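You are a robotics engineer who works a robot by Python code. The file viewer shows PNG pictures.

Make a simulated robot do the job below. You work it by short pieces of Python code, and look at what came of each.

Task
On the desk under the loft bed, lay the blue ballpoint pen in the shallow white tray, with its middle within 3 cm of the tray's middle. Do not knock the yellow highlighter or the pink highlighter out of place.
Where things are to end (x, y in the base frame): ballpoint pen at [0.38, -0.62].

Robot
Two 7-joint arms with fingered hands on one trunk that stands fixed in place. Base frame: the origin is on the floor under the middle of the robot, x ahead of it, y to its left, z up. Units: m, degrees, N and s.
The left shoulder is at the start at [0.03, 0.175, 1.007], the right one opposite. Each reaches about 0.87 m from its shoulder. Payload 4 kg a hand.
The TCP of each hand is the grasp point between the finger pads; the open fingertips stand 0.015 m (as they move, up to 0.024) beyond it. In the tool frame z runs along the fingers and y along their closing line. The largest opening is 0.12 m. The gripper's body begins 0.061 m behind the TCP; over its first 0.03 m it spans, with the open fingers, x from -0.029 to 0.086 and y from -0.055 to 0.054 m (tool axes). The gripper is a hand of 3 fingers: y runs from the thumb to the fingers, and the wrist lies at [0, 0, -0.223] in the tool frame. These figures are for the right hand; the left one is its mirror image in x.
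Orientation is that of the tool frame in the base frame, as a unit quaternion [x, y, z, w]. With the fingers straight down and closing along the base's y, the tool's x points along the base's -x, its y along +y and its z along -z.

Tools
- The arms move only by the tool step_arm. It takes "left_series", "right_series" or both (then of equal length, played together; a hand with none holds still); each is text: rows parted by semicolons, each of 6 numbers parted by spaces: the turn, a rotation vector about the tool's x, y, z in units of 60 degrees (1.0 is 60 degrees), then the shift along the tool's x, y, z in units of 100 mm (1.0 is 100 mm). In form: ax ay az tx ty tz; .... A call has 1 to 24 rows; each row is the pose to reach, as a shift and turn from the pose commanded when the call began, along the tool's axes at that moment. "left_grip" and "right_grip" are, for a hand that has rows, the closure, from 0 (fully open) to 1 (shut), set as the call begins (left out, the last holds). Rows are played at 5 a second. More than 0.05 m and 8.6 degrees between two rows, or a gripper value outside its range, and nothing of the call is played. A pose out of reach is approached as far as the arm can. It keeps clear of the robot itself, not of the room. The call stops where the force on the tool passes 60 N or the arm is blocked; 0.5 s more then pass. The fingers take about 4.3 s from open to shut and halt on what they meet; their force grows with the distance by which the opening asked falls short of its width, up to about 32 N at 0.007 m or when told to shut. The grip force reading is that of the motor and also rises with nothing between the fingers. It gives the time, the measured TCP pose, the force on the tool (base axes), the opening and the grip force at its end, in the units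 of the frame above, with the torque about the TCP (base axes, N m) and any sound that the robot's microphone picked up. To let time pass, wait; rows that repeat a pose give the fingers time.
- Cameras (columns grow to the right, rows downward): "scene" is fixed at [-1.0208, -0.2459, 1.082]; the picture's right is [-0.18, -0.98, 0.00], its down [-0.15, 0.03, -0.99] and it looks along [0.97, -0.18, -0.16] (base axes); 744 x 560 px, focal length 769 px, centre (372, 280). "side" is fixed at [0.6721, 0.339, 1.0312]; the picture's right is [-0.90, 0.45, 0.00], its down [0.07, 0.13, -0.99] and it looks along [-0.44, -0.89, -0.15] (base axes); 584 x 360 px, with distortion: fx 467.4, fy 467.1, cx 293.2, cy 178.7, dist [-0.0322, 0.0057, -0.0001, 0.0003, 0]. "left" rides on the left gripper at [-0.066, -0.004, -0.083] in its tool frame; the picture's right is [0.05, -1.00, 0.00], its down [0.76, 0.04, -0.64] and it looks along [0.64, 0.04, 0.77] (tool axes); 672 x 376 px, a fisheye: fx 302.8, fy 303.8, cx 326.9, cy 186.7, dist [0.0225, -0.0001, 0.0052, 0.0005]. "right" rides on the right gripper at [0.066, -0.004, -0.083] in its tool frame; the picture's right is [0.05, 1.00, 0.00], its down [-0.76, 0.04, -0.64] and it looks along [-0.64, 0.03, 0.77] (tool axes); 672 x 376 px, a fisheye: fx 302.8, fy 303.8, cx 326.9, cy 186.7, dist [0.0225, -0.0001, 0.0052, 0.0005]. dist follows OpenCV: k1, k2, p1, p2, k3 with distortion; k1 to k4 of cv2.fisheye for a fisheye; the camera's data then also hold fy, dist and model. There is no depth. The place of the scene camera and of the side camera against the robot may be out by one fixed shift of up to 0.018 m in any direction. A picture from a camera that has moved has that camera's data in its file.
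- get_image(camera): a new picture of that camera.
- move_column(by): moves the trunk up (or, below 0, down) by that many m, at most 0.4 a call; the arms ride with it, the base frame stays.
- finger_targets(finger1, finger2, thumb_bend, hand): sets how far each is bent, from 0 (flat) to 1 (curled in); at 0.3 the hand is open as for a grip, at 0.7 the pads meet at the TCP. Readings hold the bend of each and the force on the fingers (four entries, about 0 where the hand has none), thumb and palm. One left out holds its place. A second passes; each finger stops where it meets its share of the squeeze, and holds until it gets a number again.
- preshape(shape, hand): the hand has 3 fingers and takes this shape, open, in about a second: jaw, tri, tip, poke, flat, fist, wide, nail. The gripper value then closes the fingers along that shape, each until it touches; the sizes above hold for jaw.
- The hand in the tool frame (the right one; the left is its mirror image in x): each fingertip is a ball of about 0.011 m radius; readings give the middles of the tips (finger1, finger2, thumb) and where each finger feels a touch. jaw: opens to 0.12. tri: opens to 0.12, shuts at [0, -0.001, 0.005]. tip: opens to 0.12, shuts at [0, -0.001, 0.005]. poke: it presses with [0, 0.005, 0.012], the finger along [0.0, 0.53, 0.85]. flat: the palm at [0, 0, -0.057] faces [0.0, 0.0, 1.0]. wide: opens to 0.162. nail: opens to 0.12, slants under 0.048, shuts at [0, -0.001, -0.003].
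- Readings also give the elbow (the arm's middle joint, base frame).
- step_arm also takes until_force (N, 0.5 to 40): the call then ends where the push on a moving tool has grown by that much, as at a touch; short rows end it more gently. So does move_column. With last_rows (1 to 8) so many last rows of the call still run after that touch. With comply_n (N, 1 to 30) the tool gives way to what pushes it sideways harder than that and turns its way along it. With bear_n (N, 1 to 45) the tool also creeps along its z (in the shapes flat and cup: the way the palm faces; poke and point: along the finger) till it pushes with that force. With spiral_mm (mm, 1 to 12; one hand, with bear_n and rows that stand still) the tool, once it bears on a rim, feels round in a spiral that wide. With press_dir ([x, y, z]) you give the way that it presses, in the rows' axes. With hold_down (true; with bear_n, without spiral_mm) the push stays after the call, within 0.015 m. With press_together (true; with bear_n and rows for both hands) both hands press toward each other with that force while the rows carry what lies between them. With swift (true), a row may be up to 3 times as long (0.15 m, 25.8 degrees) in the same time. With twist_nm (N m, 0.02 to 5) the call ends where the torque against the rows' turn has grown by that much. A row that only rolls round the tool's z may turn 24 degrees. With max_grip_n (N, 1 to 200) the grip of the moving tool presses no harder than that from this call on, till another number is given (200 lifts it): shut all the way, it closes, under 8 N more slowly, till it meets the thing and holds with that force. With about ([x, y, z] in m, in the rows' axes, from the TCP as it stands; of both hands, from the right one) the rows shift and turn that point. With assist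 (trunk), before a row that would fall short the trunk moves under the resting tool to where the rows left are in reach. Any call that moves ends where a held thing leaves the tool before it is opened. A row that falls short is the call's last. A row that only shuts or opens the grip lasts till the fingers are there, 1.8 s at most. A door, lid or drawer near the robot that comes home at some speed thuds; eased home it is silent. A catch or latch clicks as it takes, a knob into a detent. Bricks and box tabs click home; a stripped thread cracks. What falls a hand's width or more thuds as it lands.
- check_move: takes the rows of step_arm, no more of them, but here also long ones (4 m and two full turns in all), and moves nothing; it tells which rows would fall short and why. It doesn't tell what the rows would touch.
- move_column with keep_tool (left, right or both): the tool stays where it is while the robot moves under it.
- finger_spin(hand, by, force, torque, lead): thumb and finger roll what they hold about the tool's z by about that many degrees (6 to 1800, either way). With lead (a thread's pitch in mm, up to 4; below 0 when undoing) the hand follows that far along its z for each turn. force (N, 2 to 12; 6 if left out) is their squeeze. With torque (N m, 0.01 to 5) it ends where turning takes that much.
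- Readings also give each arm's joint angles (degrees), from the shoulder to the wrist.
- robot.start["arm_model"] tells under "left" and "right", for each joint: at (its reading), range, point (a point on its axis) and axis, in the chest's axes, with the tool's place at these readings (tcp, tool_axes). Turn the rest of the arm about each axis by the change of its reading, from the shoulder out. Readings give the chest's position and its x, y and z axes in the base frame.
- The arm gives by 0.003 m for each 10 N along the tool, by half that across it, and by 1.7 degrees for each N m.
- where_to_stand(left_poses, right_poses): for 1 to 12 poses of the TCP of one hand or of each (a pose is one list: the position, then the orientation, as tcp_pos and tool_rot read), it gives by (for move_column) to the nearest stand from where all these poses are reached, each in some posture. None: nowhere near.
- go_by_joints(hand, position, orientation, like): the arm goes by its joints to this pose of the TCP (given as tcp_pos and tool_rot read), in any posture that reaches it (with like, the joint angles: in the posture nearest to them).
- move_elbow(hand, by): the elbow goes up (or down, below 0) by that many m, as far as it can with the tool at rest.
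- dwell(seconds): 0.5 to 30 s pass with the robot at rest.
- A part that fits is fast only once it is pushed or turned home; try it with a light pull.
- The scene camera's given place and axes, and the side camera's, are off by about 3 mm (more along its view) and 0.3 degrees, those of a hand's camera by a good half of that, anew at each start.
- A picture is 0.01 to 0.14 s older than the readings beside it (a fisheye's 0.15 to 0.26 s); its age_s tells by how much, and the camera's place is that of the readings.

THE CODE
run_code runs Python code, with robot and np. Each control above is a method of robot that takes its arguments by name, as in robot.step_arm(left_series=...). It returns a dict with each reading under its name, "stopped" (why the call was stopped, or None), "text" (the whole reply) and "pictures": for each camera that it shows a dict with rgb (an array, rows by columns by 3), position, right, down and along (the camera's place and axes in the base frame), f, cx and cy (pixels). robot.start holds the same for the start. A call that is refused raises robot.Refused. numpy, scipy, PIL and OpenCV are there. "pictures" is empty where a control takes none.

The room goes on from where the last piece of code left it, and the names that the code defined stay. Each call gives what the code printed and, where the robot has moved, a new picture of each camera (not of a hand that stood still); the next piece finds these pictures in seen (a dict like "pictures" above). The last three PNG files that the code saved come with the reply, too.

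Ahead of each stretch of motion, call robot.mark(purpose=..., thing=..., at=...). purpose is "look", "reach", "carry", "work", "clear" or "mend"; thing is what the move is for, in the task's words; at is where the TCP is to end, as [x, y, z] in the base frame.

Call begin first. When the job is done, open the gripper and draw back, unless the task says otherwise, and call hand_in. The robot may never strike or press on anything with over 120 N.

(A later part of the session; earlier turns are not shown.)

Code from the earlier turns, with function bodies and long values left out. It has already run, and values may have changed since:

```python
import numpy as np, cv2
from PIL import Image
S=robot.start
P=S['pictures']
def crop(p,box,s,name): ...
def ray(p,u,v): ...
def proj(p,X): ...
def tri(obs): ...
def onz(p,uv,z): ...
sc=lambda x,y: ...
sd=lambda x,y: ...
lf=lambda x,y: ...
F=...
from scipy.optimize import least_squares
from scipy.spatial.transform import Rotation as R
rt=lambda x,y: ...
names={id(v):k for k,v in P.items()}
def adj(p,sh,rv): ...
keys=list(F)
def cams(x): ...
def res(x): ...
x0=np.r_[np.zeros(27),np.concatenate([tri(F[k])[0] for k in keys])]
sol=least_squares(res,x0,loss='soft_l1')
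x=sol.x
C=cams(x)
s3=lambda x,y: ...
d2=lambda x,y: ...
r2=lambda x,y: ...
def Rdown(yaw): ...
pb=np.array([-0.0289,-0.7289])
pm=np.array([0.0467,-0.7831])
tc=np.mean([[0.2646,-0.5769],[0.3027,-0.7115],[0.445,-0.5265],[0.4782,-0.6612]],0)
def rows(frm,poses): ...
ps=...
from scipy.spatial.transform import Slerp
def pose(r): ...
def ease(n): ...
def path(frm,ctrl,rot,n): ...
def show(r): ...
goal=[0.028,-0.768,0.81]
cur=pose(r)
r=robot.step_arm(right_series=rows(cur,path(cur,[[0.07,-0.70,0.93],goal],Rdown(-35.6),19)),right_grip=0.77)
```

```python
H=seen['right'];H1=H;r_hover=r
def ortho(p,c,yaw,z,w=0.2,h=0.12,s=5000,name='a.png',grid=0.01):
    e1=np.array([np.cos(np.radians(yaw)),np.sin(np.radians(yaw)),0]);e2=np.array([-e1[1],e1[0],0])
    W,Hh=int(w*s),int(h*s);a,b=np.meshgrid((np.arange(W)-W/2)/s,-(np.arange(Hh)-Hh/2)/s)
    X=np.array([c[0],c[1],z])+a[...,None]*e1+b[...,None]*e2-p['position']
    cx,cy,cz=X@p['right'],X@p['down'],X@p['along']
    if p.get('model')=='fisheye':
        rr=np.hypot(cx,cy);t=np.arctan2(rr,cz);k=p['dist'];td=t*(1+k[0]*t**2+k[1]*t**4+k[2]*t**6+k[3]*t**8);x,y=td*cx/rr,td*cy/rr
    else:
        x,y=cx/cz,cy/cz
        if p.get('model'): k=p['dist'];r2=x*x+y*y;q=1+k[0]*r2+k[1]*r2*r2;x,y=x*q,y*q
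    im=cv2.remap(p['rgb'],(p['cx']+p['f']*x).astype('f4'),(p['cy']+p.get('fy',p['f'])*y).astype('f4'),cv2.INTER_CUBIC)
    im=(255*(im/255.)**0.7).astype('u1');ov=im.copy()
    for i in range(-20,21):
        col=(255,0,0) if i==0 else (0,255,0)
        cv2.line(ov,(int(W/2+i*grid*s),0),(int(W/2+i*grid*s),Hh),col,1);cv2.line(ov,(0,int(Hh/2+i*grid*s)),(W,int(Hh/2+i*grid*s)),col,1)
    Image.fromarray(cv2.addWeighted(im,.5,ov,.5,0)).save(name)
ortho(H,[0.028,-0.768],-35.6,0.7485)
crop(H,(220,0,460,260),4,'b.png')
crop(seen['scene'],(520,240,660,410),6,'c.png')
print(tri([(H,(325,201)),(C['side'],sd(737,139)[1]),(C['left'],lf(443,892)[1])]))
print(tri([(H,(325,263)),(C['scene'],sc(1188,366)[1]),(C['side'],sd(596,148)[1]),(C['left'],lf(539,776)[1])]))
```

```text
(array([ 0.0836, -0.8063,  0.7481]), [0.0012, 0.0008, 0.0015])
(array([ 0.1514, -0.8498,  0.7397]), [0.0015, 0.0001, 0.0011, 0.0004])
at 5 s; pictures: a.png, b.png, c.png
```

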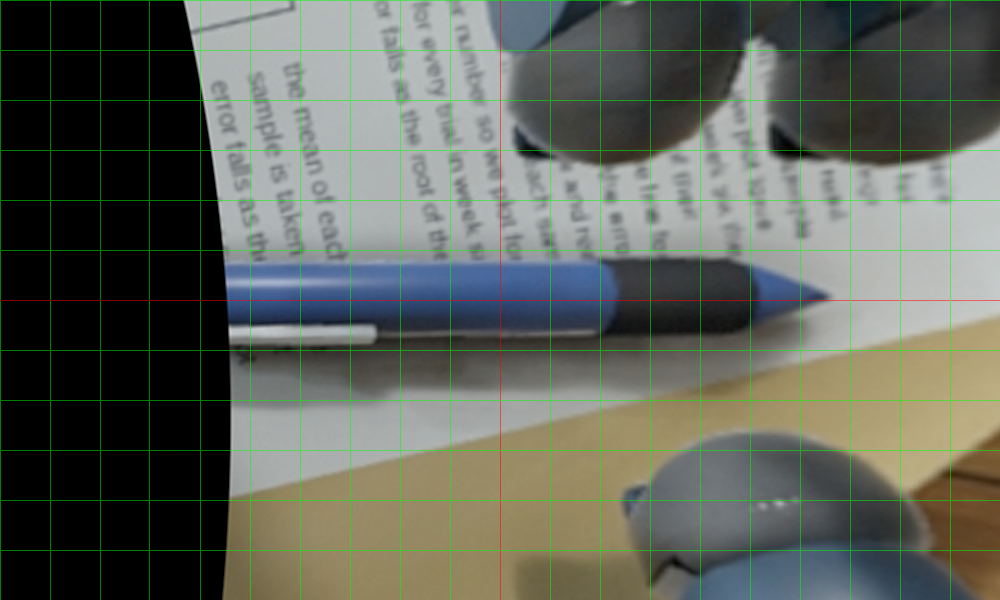

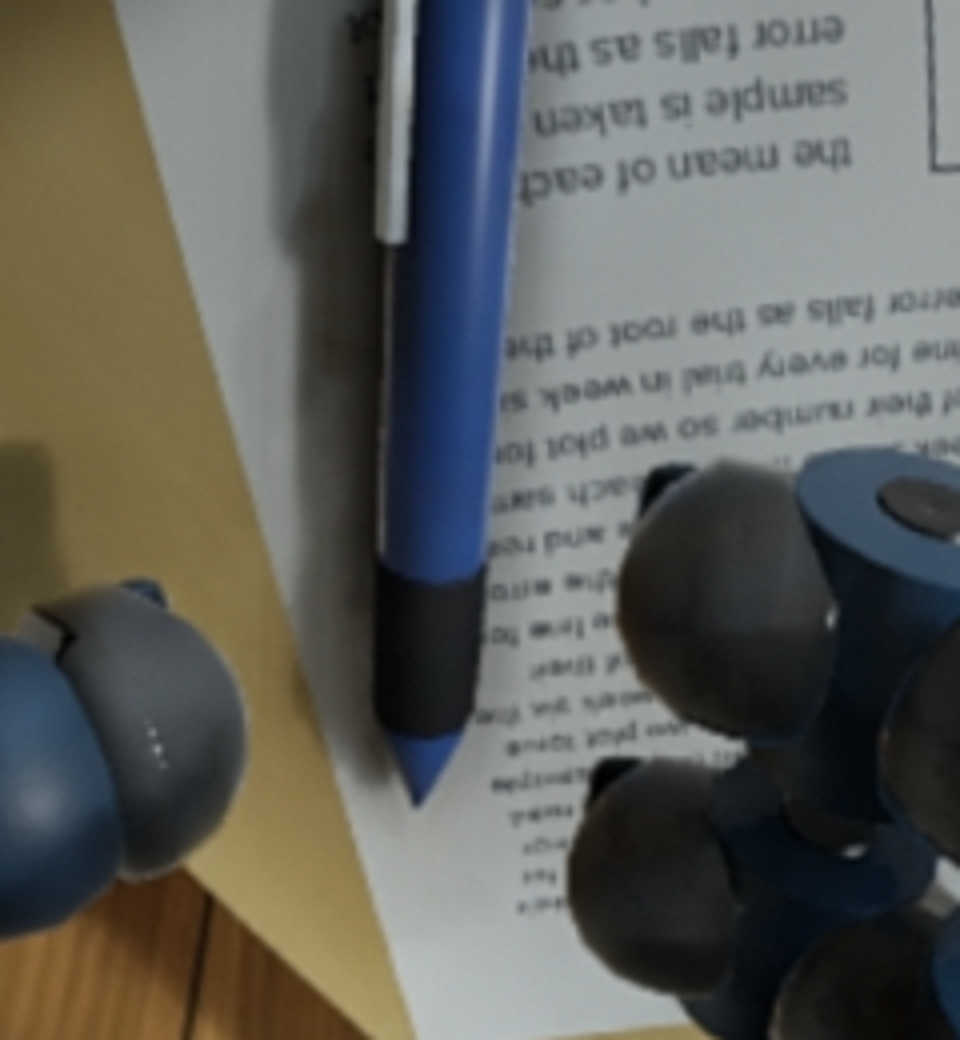

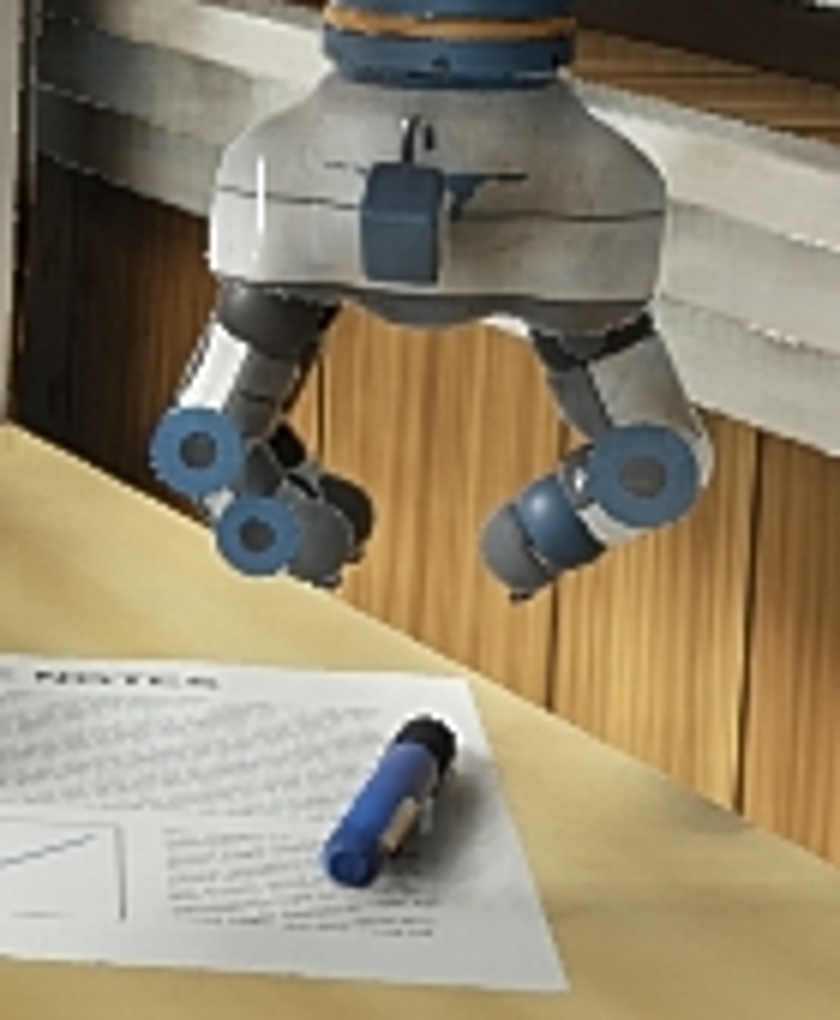

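```python
cur=(np.array(goal),Rdown(-35.6))
g=np.array([0.0275,-0.7654,0.7555])
robot.mark(purpose='reach',thing='blue ballpoint pen',at=[0.0275,-0.7654,0.749])
r=robot.step_arm(right_series=rows(cur,path(cur,[[g[0],g[1],0.785],g],Rdown(-35.6),5)));show(r)
if r['stopped'] is None and abs(r['right_wrist_force'][2])<2.5:
    r=robot.step_arm(right_series='; '.join('0 0 0 0 0 %.3f'%(0.015*i) for i in range(1,8)),until_force=2.5);show(r)
```

```text
time_s: 6.4
right_tcp_pos: [0.0259, -0.766, 0.7557]
right_tool_rot: [0.306, 0.952, 0.0, 0.001]
right_wrist_force: [-0.1, 0.7, 0.4]
right_wrist_torque: [0.04, 0.01, 0.0]
right_gripper_width: 0.0283
right_finger_force: 0.1
right_shape: nail
right_bend: [0.67, 0.67, 0.54]
right_finger forces: [0.1, 0.0, 0.0, 0.0, 0.0, 0.0]
right_fingertips: [[0.0145, 0.0248, -0.0027], [-0.0147, 0.0237, -0.0031], [-0.0001, -0.0264, -0.0054]]
right_joint angles: [78.2, 46.3, -25.1, 59.5, 22.6, 58.1, -156.2]
right_elbow: [0.0685, -0.492, 1.1114]
right joints allow a turn about the tool's z of: [340.0, -40.0]
trunk travel left (down, up): [-0.069, 0.471]
chest position: [-0.0004, -0.0014, 1.0073]
stopped None
time_s: 8.1
right_tcp_pos: [0.0278, -0.7663, 0.7488]
right_tool_rot: [0.306, 0.952, 0.0, 0.001]
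right_wrist_force: [0.0, 1.1, 1.9]
right_wrist_torque: [-0.01, 0.01, -0.03]
right_gripper_width: 0.0284
right_finger_force: 0.0
right_shape: nail
right_bend: [0.67, 0.67, 0.54]
right_finger forces: [0.0, 0.0, 0.1, 0.1, 1.0, 0.0]
right_fingertips: [[0.0145, 0.0248, -0.0027], [-0.0147, 0.0237, -0.0031], [-0.0001, -0.0264, -0.0054]]
right_touch: [-, -, [0.0021, -0.0231, 0.0094]]
right_joint angles: [78.3, 46.9, -24.9, 59.2, 22.6, 57.6, -156.2]
right_elbow: [0.0704, -0.49, 1.1088]
right joints allow a turn about the tool's z of: [340.0, -40.0]
trunk travel left (down, up): [-0.069, 0.471]
chest position: [-0.0005, -0.0012, 1.0073]
stopped in row 6 (right hand): the force on the tool changed by as much as was asked; the commanded pose now lies on the row's line, as far along as the tool got
stopped stopped in row 6 (right hand): the force on the tool changed by as much as was asked; the commanded pose now lies on the row's line, as far along as the tool got
at 8 s; pictures: scene, right, side
```

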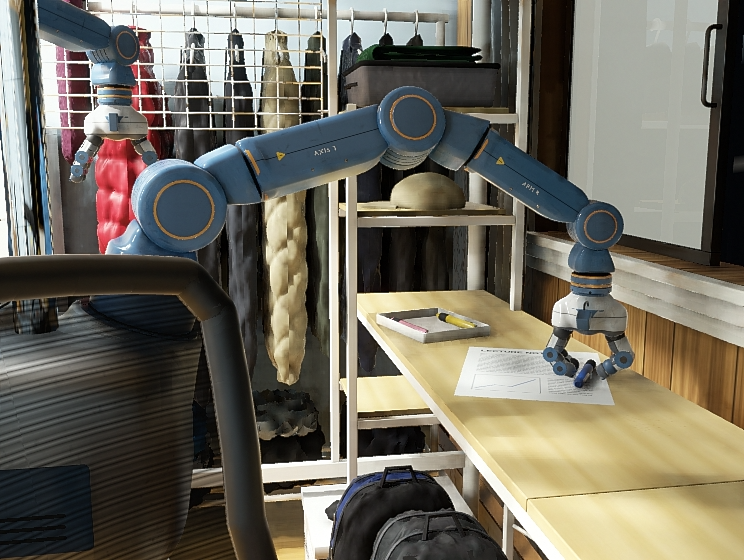

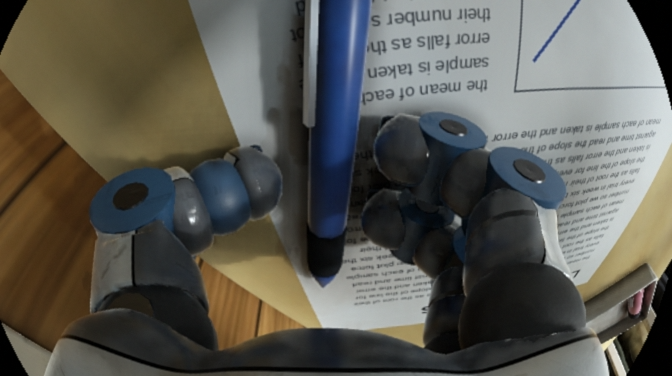

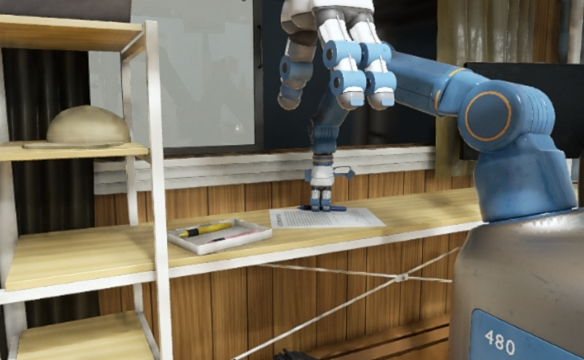

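```python
r=robot.step_arm(right_series='0 0 0 0 0 0',right_grip=1.0,max_grip_n=5,bear_n=3);show(r)
```

```text
time_s: 9.6
right_tcp_pos: [0.0278, -0.7665, 0.7492]
right_tool_rot: [0.306, 0.952, 0.0, 0.001]
right_wrist_force: [-0.2, 1.0, 0.8]
right_wrist_torque: [0.04, 0.01, 0.01]
right_gripper_width: 0.0057
right_finger_force: 5.0
right_shape: nail
right_bend: [0.77, 0.77, 0.62]
right_finger forces: [2.8, 2.7, 0.1, 0.1, 6.2, 0.1]
right_fingertips: [[0.0147, 0.0134, -0.0031], [-0.0149, 0.0136, -0.0028], [-0.0005, -0.0166, -0.0039]]
right_touch: [[0.0152, 0.0068, 0.0017], [-0.0152, 0.0058, 0.0021], [0.0006, -0.0083, 0.0005]]
right_joint angles: [78.3, 46.9, -24.9, 59.2, 22.6, 57.7, -156.2]
right_elbow: [0.0704, -0.49, 1.1088]
right joints allow a turn about the tool's z of: [340.0, -40.0]
trunk travel left (down, up): [-0.069, 0.471]
chest position: [-0.0005, -0.0013, 1.0073]
stopped None
at 10 s; pictures: scene, right, side
```

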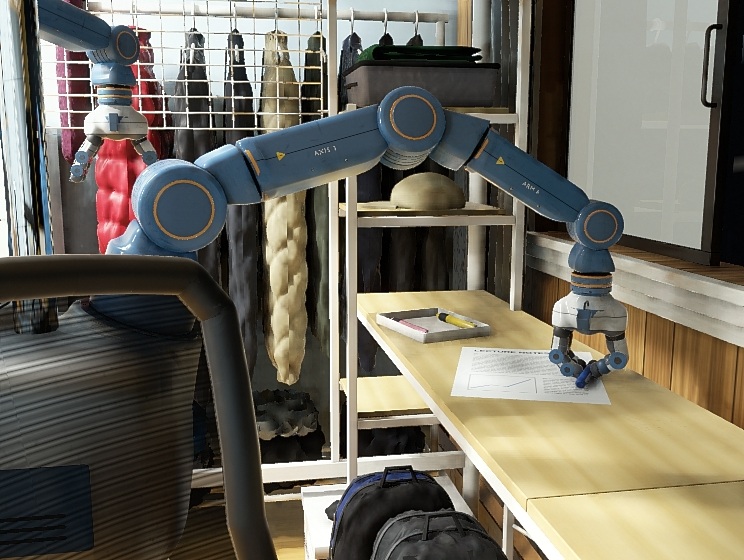

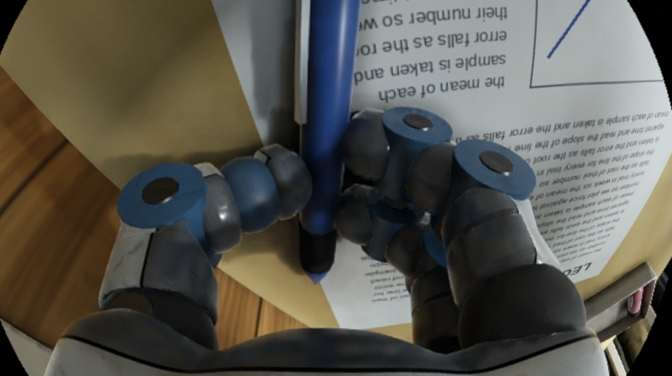

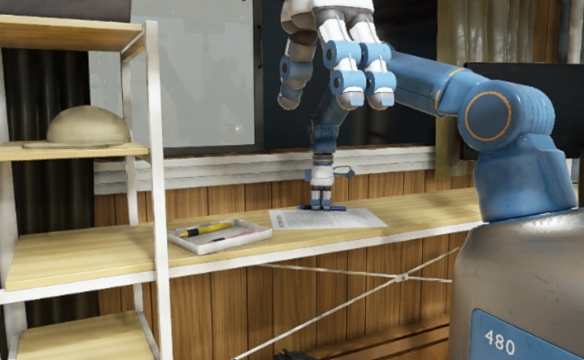

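```python
robot.mark(purpose='carry',thing='blue ballpoint pen',at=[0.374,-0.619,0.752])
r=robot.step_arm(right_series='; '.join('0 0 0 0 0 %.3f'%(-0.08*i) for i in range(1,6)));show(r)
crop(seen['scene'],(520,240,660,410),5,'c.png')
```

```text
time_s: 10.9
right_tcp_pos: [0.0268, -0.7655, 0.7896]
right_tool_rot: [0.306, 0.952, 0.0, 0.001]
right_wrist_force: [-0.4, 0.9, -0.3]
right_wrist_torque: [-0.04, -0.01, -0.01]
right_gripper_width: 0.0057
right_finger_force: 5.4
right_shape: nail
right_bend: [0.78, 0.78, 0.63]
right_finger forces: [2.1, 2.1, 0.1, 0.0, 4.1, 0.0]
right_fingertips: [[0.0148, 0.0132, -0.0038], [-0.0153, 0.0128, -0.003], [-0.0001, -0.0145, -0.0051]]
right_touch: [[0.0149, 0.0052, 0.0021], [-0.0149, 0.0046, 0.0009], [0.0, -0.0056, 0.0007]]
right_joint angles: [77.7, 42.7, -25.4, 59.8, 21.1, 61.1, -155.5]
right_elbow: [0.0695, -0.4844, 1.1325]
right joints allow a turn about the tool's z of: [340.0, -20.0]
trunk travel left (down, up): [-0.069, 0.471]
chest position: [-0.0005, -0.0012, 1.0073]
stopped None
at 11 s; pictures: scene, right, side, c.png
```

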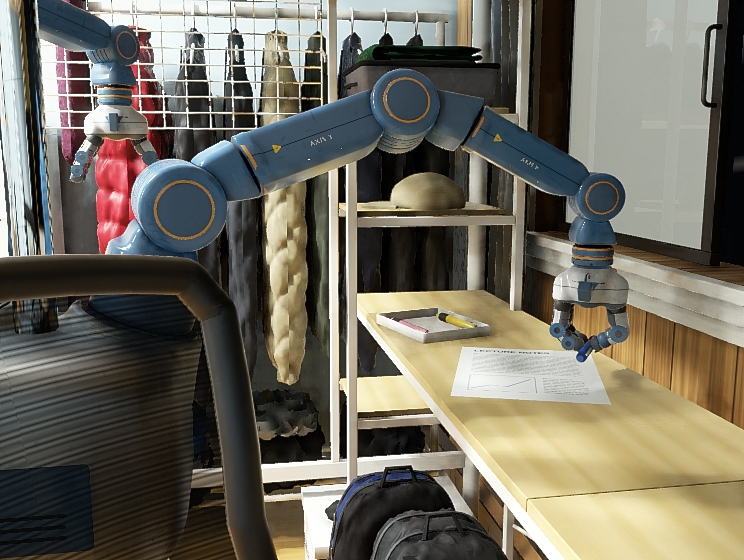

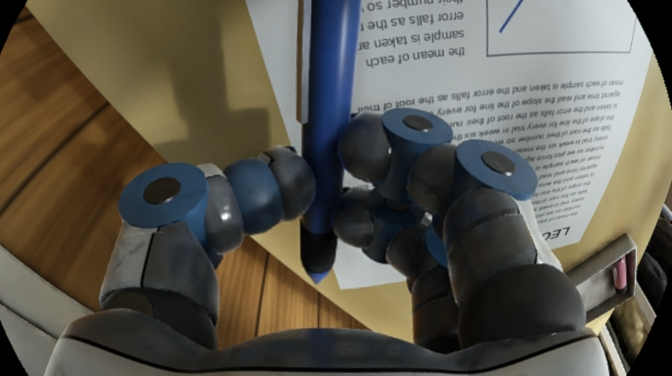

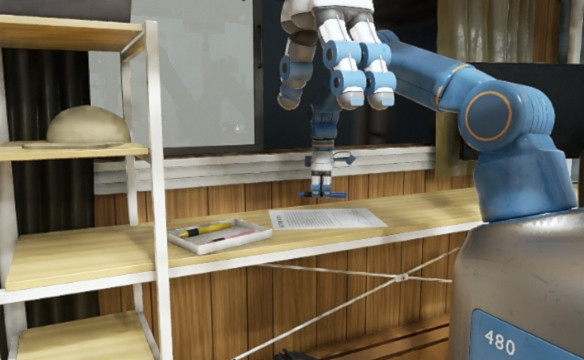

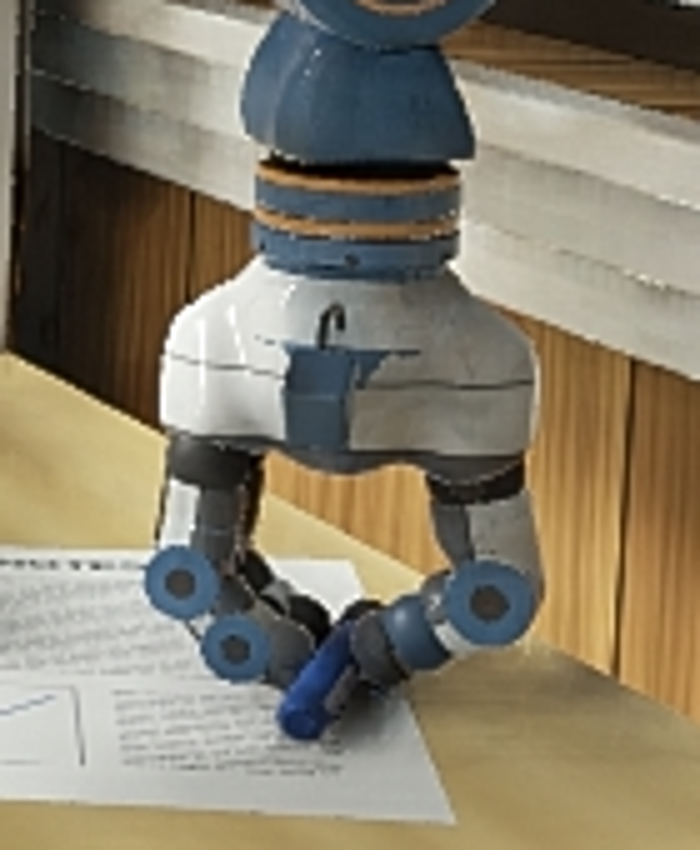

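```python
r_lift=r;H2=seen['right'];SC2=seen['scene']
ortho(C['right'],tc,15.8,0.752,w=0.22,h=0.18,s=4500,name='a.png')
# hand profile in the tool's y-z plane from the scene camera
def profile(img,r,xt,name):
    p=dict(C['scene']);p0,R0=pose(r);s=7000;W,Hh=int(.16*s),int(.08*s)
    a,b=np.meshgrid(-(np.arange(W)-W/2)/s,(np.arange(Hh)-Hh*.75)/s)
    X=p0+R0.apply(np.c_[np.full(a.size,xt),a.ravel(),b.ravel()])-p['position']
    u=p['cx']+p['f']*(X@p['right'])/(X@p['along']);v=p['cy']+p['f']*(X@p['down'])/(X@p['along'])
    im=cv2.remap(img,u.reshape(Hh,W).astype('f4'),v.reshape(Hh,W).astype('f4'),cv2.INTER_CUBIC);im=(255*(im/255.)**0.7).astype('u1');ov=im.copy()
    for i in range(-9,9):
        col=(255,0,0) if i==0 else (0,255,0)
        cv2.line(ov,(int(W/2+i*.01*s),0),(int(W/2+i*.01*s),Hh),col,1);cv2.line(ov,(0,int(Hh*.75+i*.01*s)),(W,int(Hh*.75+i*.01*s)),col,1)
    Image.fromarray(cv2.addWeighted(im,.5,ov,.5,0)).save(name)
profile(SC2['rgb'],r,0.027,'b.png');profile(SC2['rgb'],r,0.0,'c.png')
```

```text
at 11 s; pictures: a.png, b.png, c.png
```

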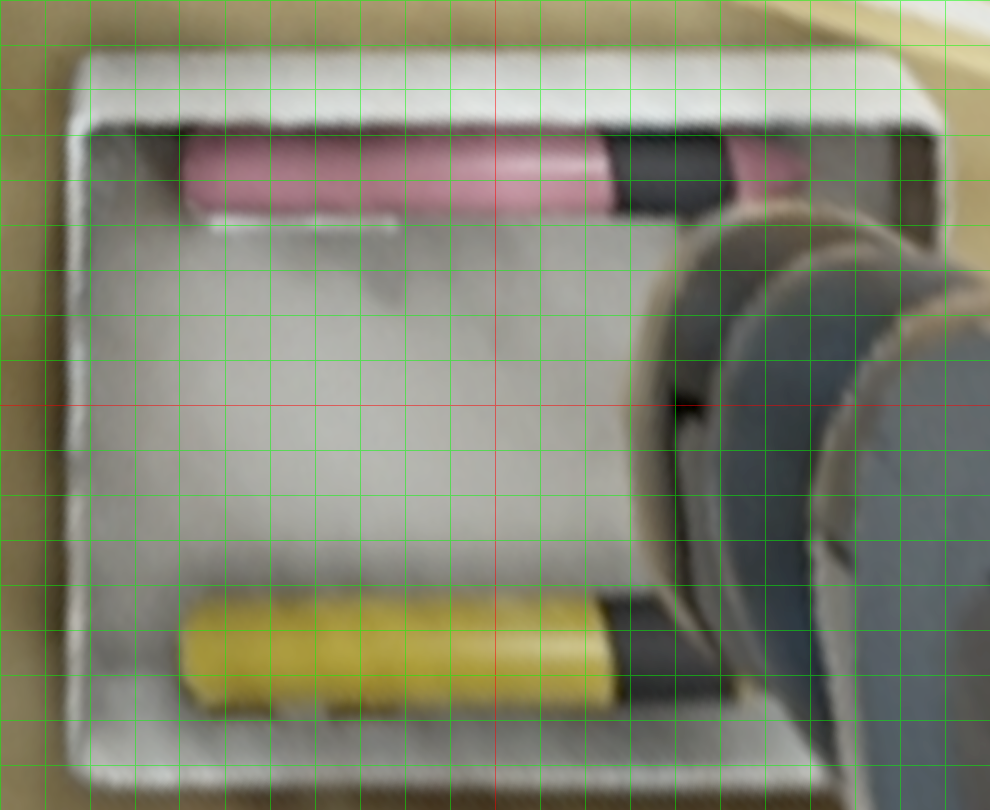

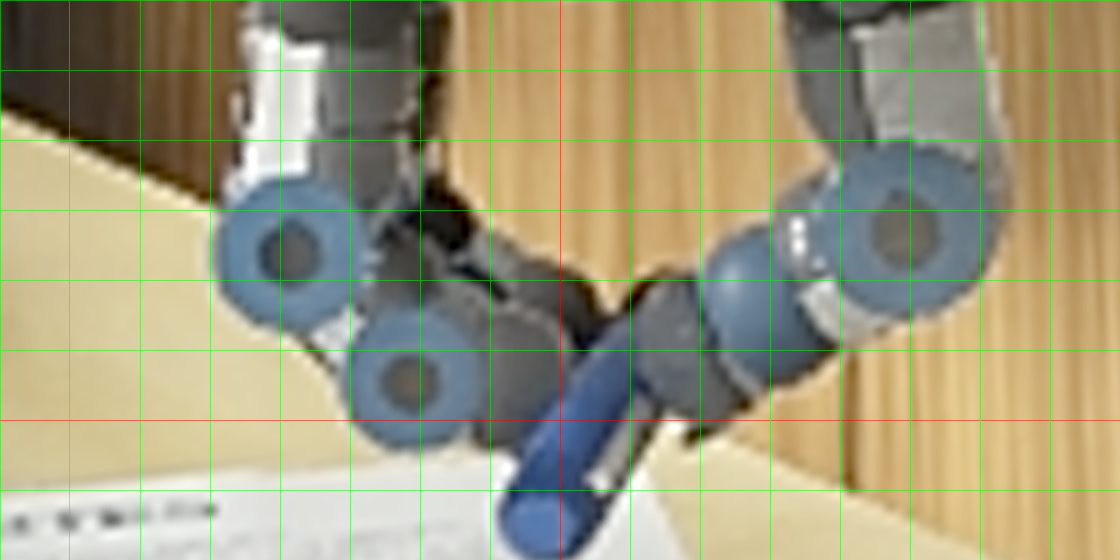

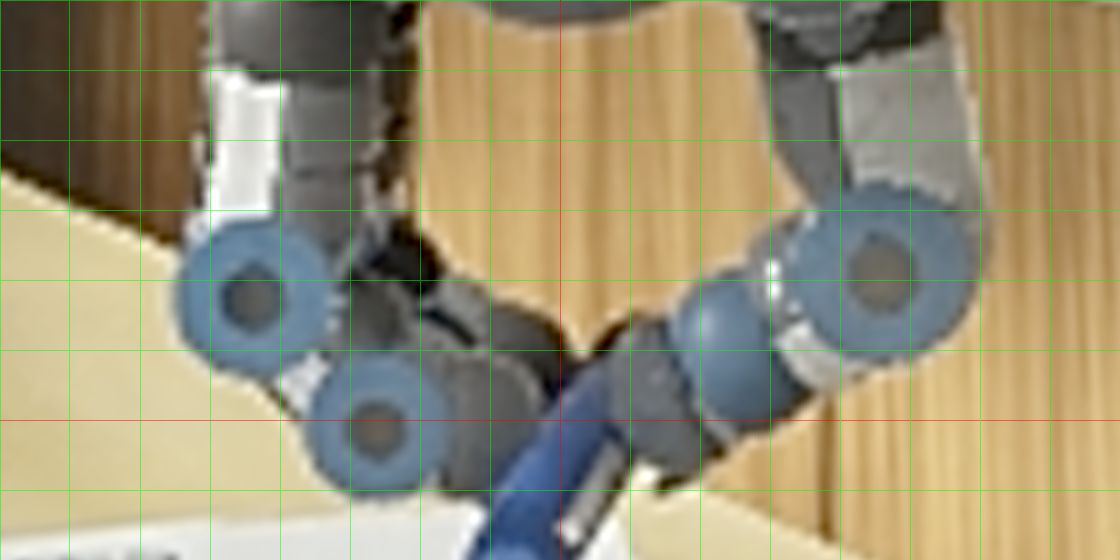

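```python
def totool(r,X):p0,R0=pose(r);return R0.inv().apply(np.array(X)-p0).round(4)
s5=lambda x,y:(C['scene'],(520+x/5-.5,240+y/5-.5))
s6=lambda x,y:(C['scene'],(520+x/6-.5,240+y/6-.5))
for nm,h,s in [('thumb kn',(161,188),(488,603)),('f distal',(417,123),(233,649)),('f mid',(497,162),(180,582))]:
    X,e=tri([(H2,h),s5(*s)]);print('shut',nm,totool(r_lift,X),e)
for nm,h,s in [('thumb kn',(130,195),(643,473)),('f distal',(453,127),(255,535)),('f mid',(529,170),(197,451))]:
    X,e=tri([(H1,h),s6(*s)]);print('open',nm,totool(r_hover,X),e)
def onx(r,p,uv,xt):
    p0,R0=pose(r);o,d=ray(p,*uv);o=R0.inv().apply(o-p0);d=R0.inv().apply(d);return (o+d*(xt-o[0])/d[0]).round(4)
for xt in(0.012,0.014,0.016):print(onx(r_lift,H2,(161,188),xt),onx(r_hover,H1,(130,195),xt))
for xt in(0.026,0.028,0.030):print(onx(r_lift,H2,(417,123),xt),onx(r_lift,H2,(497,162),xt),onx(r_hover,H1,(453,127),xt),onx(r_hover,H1,(529,170),xt))
print('pen tip',onx(r_lift,H2,(317,285),-0.067))
crop(seen['side'],(280,140,380,220),10,'a.png');crop(H2,(100,0,560,320),3,'b.png')
```

```text
shut thumb kn [-0.0034 -0.0555  0.0098] [0.0134, 0.0134]
shut f distal [0.0059 0.0335 0.0386] [0.0079, 0.0079]
shut f mid [0.0115 0.0528 0.0111] [0.0144, 0.0144]
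open thumb kn [ 0.0146 -0.0563 -0.028 ] [0.0001, 0.0001]
open f distal [ 0.0287  0.0344 -0.0073] [0.0015, 0.0015]
open f mid [ 0.0302  0.0489 -0.0282] [0.0018, 0.0018]
[ 0.012  -0.0482 -0.0212] [ 0.012  -0.0589 -0.0252]
[ 0.014  -0.0466 -0.0234] [ 0.014  -0.0569 -0.0274]
[ 0.016  -0.0449 -0.0257] [ 0.016  -0.0549 -0.0295]
[ 0.026   0.0265 -0.0024] [ 0.026   0.046  -0.0205] [ 0.026   0.0387 -0.0024] [ 0.026   0.0564 -0.0233]
[ 0.028   0.0251 -0.0064] [ 0.028   0.0435 -0.0236] [ 0.028   0.0366 -0.0064] [ 0.028   0.0535 -0.0262]
[ 0.03    0.0236 -0.0104] [ 0.03    0.0411 -0.0267] [ 0.03    0.0345 -0.0104] [ 0.03    0.0505 -0.0292]
pen tip [-0.067  -0.0006 -0.0004]
at 11 s; pictures: a.png, b.png
```

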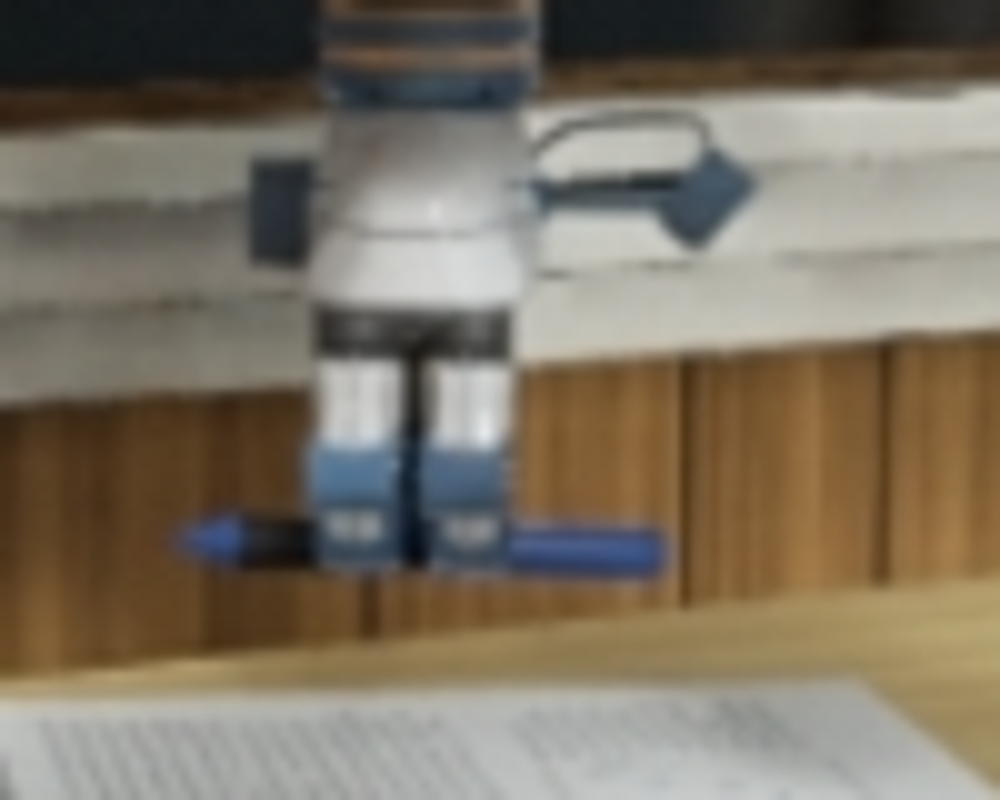

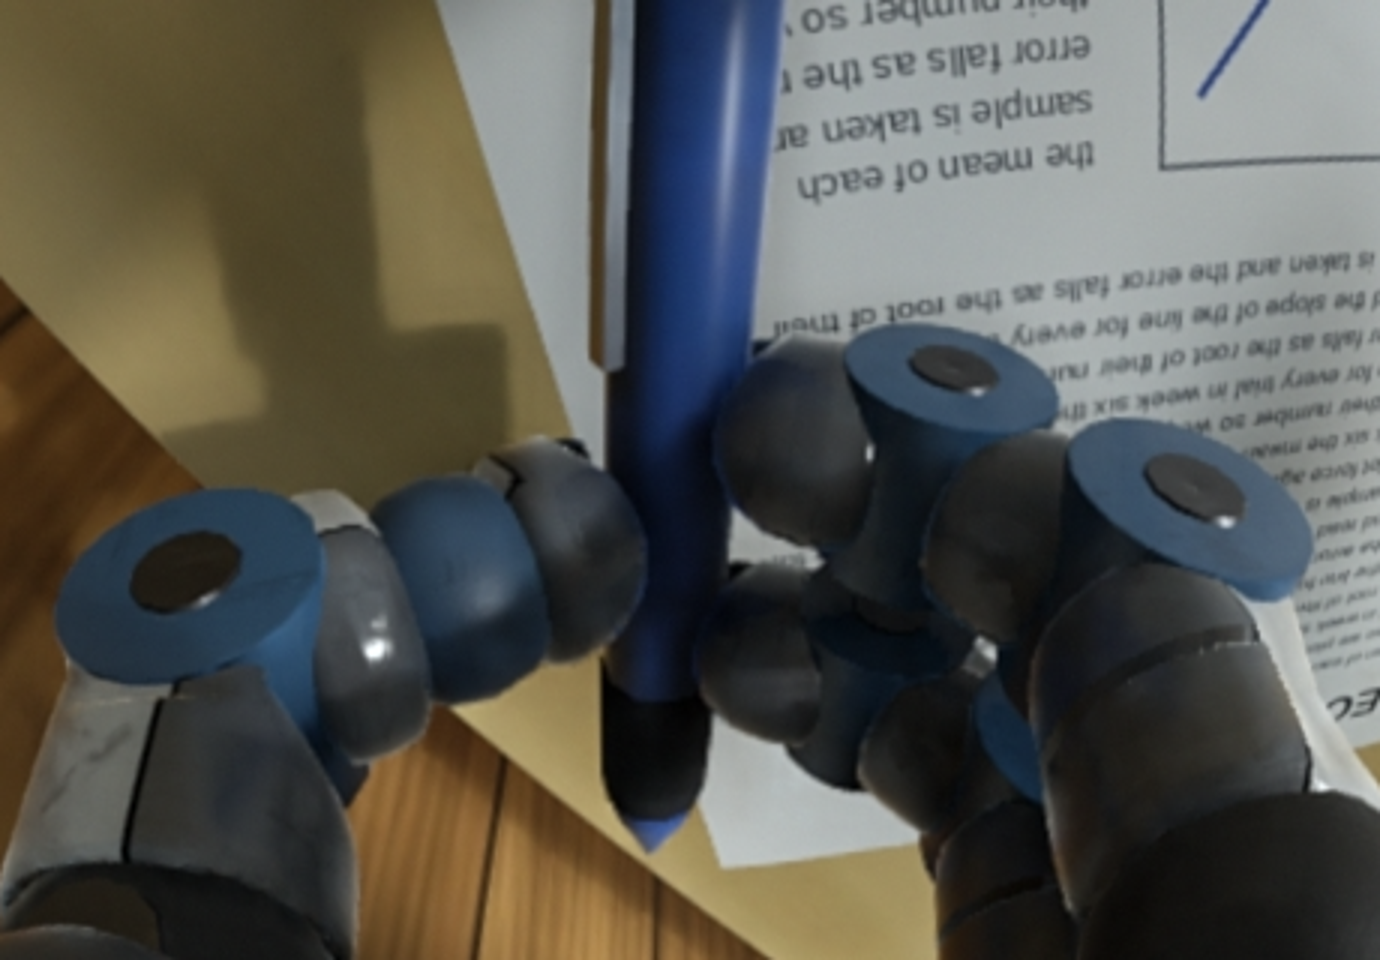

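```python
cur=(np.array([0.0275,-0.7657,0.7892]),Rdown(-35.6))
goal=np.array([0.376,-0.618,0.79])
robot.mark(purpose='carry',thing='blue ballpoint pen',at=[0.376,-0.618,0.754])
ser=rows(cur,path(cur,[[0.12,-0.73,0.825],[0.36,-0.625,0.83],goal],Rdown(15.8),17))
r=robot.step_arm(right_series=ser);show(r)
```

```text
time_s: 14.8
right_tcp_pos: [0.3762, -0.618, 0.7887]
right_tool_rot: [-0.135, 0.991, 0.0, 0.0]
right_wrist_force: [-0.8, 0.2, -1.1]
right_wrist_torque: [0.0, 0.02, 0.0]
right_gripper_width: 0.0057
right_finger_force: 5.3
right_shape: nail
right_bend: [0.78, 0.78, 0.63]
right_finger forces: [2.0, 2.1, 0.0, 0.0, 4.0, 0.1]
right_fingertips: [[0.0148, 0.0132, -0.0038], [-0.0153, 0.0128, -0.003], [-0.0001, -0.0145, -0.0051]]
right_touch: [[0.0152, 0.005, 0.0025], [-0.0144, 0.005, 0.0031], [-0.0006, -0.0069, 0.0004]]
right_joint angles: [39.9, 40.9, -17.9, 71.2, -0.7, 53.3, -157.2]
right_elbow: [0.2089, -0.4083, 1.1639]
right joints allow a turn about the tool's z of: [360.0, -30.0]
trunk travel left (down, up): [-0.069, 0.471]
chest position: [-0.0003, -0.0013, 1.0076]
stopped None
at 15 s; pictures: scene, right, side
```

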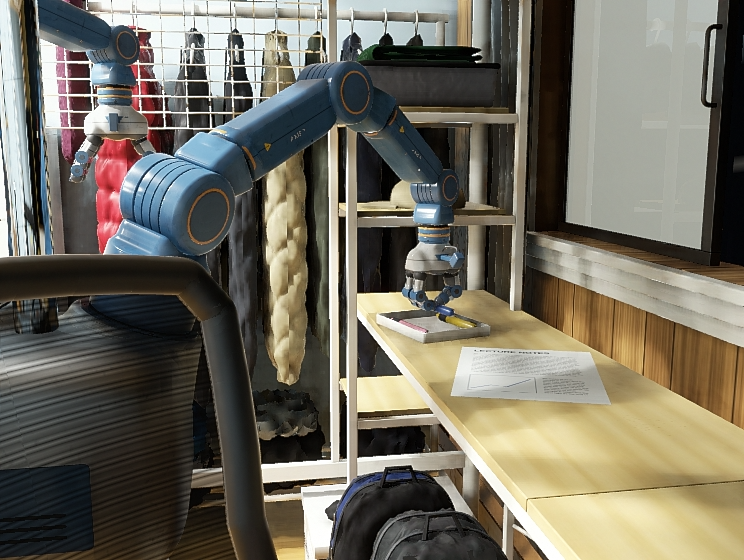

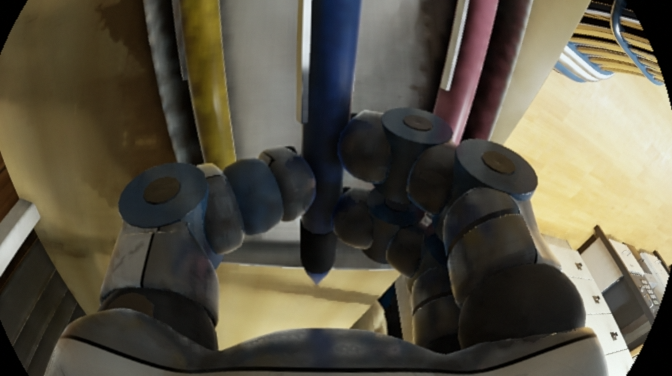

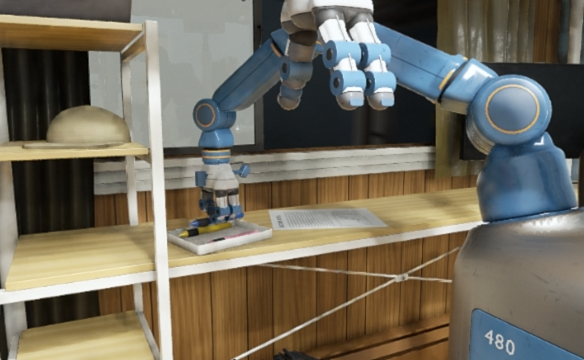

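```python
H3=seen['right'];r_over=r
ortho(H3,[0.376,-0.618],15.8,0.753,w=0.22,h=0.18,s=4500,name='a.png')
ortho(C['right'],[0.376,-0.618],15.8,0.753,w=0.22,h=0.18,s=4500,name='b.png')
crop(seen['side'],(160,160,280,260),9,'c.png')
```

```text
at 15 s; pictures: a.png, b.png, c.png
```

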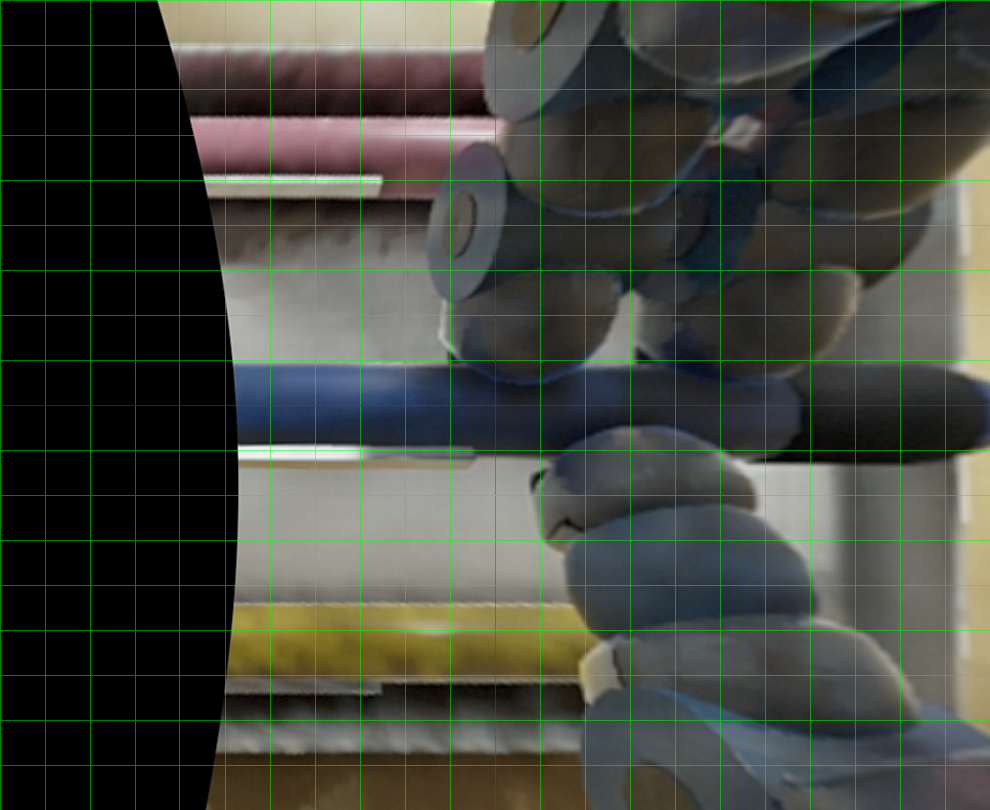

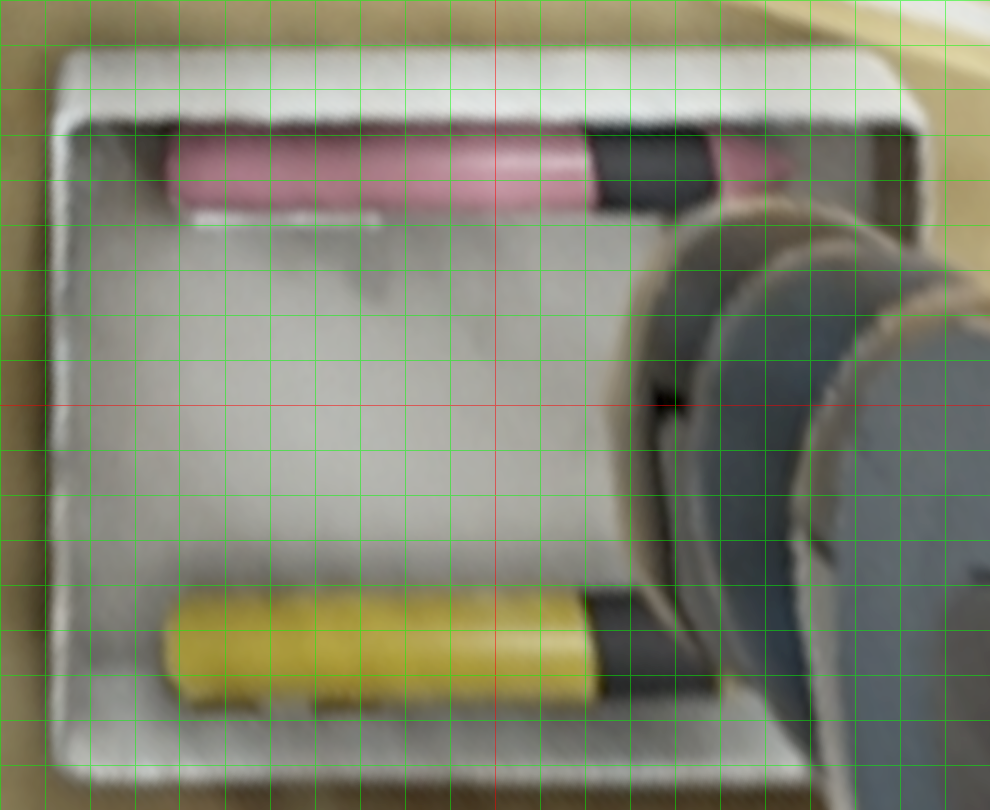

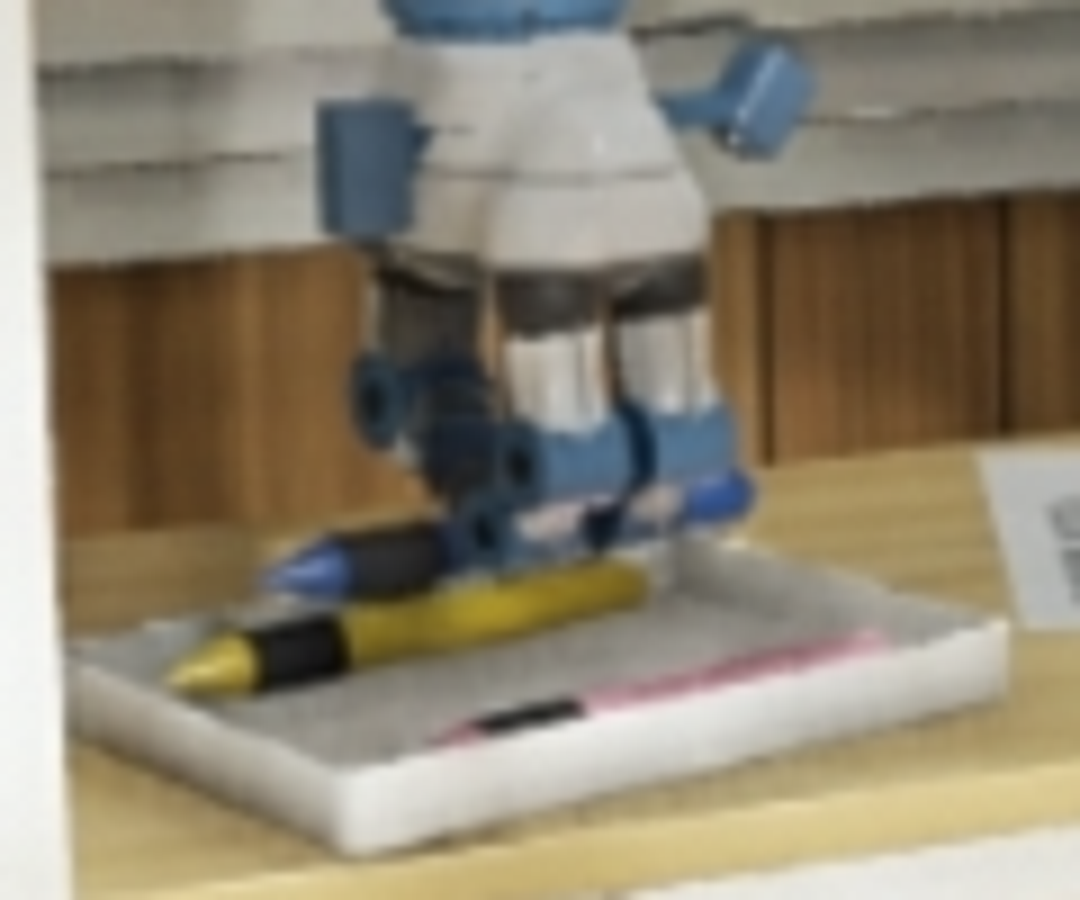

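```python
cur=(goal,Rdown(15.8))
g=np.array([0.3755,-0.6178,0.761])
r=robot.step_arm(right_series=rows(cur,path(cur,[g],Rdown(15.8),4)));show(r)
if r['stopped'] is None and r['right_wrist_force'][2]<2:
    r=robot.step_arm(right_series='; '.join('0 0 0 0 0 %.3f'%(0.015*i) for i in range(1,9)),until_force=1.8);show(r)
```

```text
time_s: 15.9
right_tcp_pos: [0.375, -0.6194, 0.7605]
right_tool_rot: [-0.135, 0.991, 0.0, 0.0]
right_wrist_force: [0.1, -0.7, -0.6]
right_wrist_torque: [0.0, 0.0, 0.0]
right_gripper_width: 0.0057
right_finger_force: 5.1
right_shape: nail
right_bend: [0.78, 0.78, 0.63]
right_finger forces: [2.1, 2.1, 0.0, 0.0, 4.0, 0.1]
right_fingertips: [[0.0148, 0.0132, -0.0038], [-0.0153, 0.0128, -0.003], [-0.0001, -0.0145, -0.0051]]
right_touch: [[0.016, 0.0053, 0.0015], [-0.0149, 0.0054, 0.0019], [-0.0007, -0.0061, 0.0006]]
right_joint angles: [39.9, 43.8, -19.4, 71.3, 1.5, 50.5, -158.6]
right_elbow: [0.2188, -0.4113, 1.1529]
right joints allow a turn about the tool's z of: [360.0, -40.0]
trunk travel left (down, up): [-0.069, 0.471]
chest position: [-0.0002, -0.0003, 1.0064]
stopped None
time_s: 17.8
right_tcp_pos: [0.3756, -0.6189, 0.7538]
right_tool_rot: [-0.135, 0.991, 0.0, 0.0]
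right_wrist_force: [0.2, 0.5, 1.3]
right_wrist_torque: [0.04, -0.04, -0.01]
right_gripper_width: 0.0061
right_finger_force: 4.9
right_shape: nail
right_bend: [0.78, 0.78, 0.63]
right_finger forces: [2.9, 2.9, 0.1, 0.0, 5.2, 0.0]
right_fingertips: [[0.0148, 0.0132, -0.0038], [-0.0153, 0.0128, -0.003], [-0.0001, -0.0145, -0.0051]]
right_touch: [[0.0148, 0.0046, 0.0019], [-0.015, 0.0044, 0.0019], [-0.0001, -0.0071, 0.0]]
right_joint angles: [40.3, 44.5, -19.1, 70.9, 1.6, 50.0, -158.6]
right_elbow: [0.2189, -0.4128, 1.145]
right joints allow a turn about the tool's z of: [360.0, -40.0]
trunk travel left (down, up): [-0.068, 0.472]
chest position: [-0.0002, -0.0002, 1.0065]
stopped in row 7 (right hand): the force on the tool changed by as much as was asked; the commanded pose now lies on the row's line, as far along as the tool got
stopped stopped in row 7 (right hand): the force on the tool changed by as much as was asked; the commanded pose now lies on the row's line, as far along as the tool got
at 18 s; pictures: scene, right, side
```

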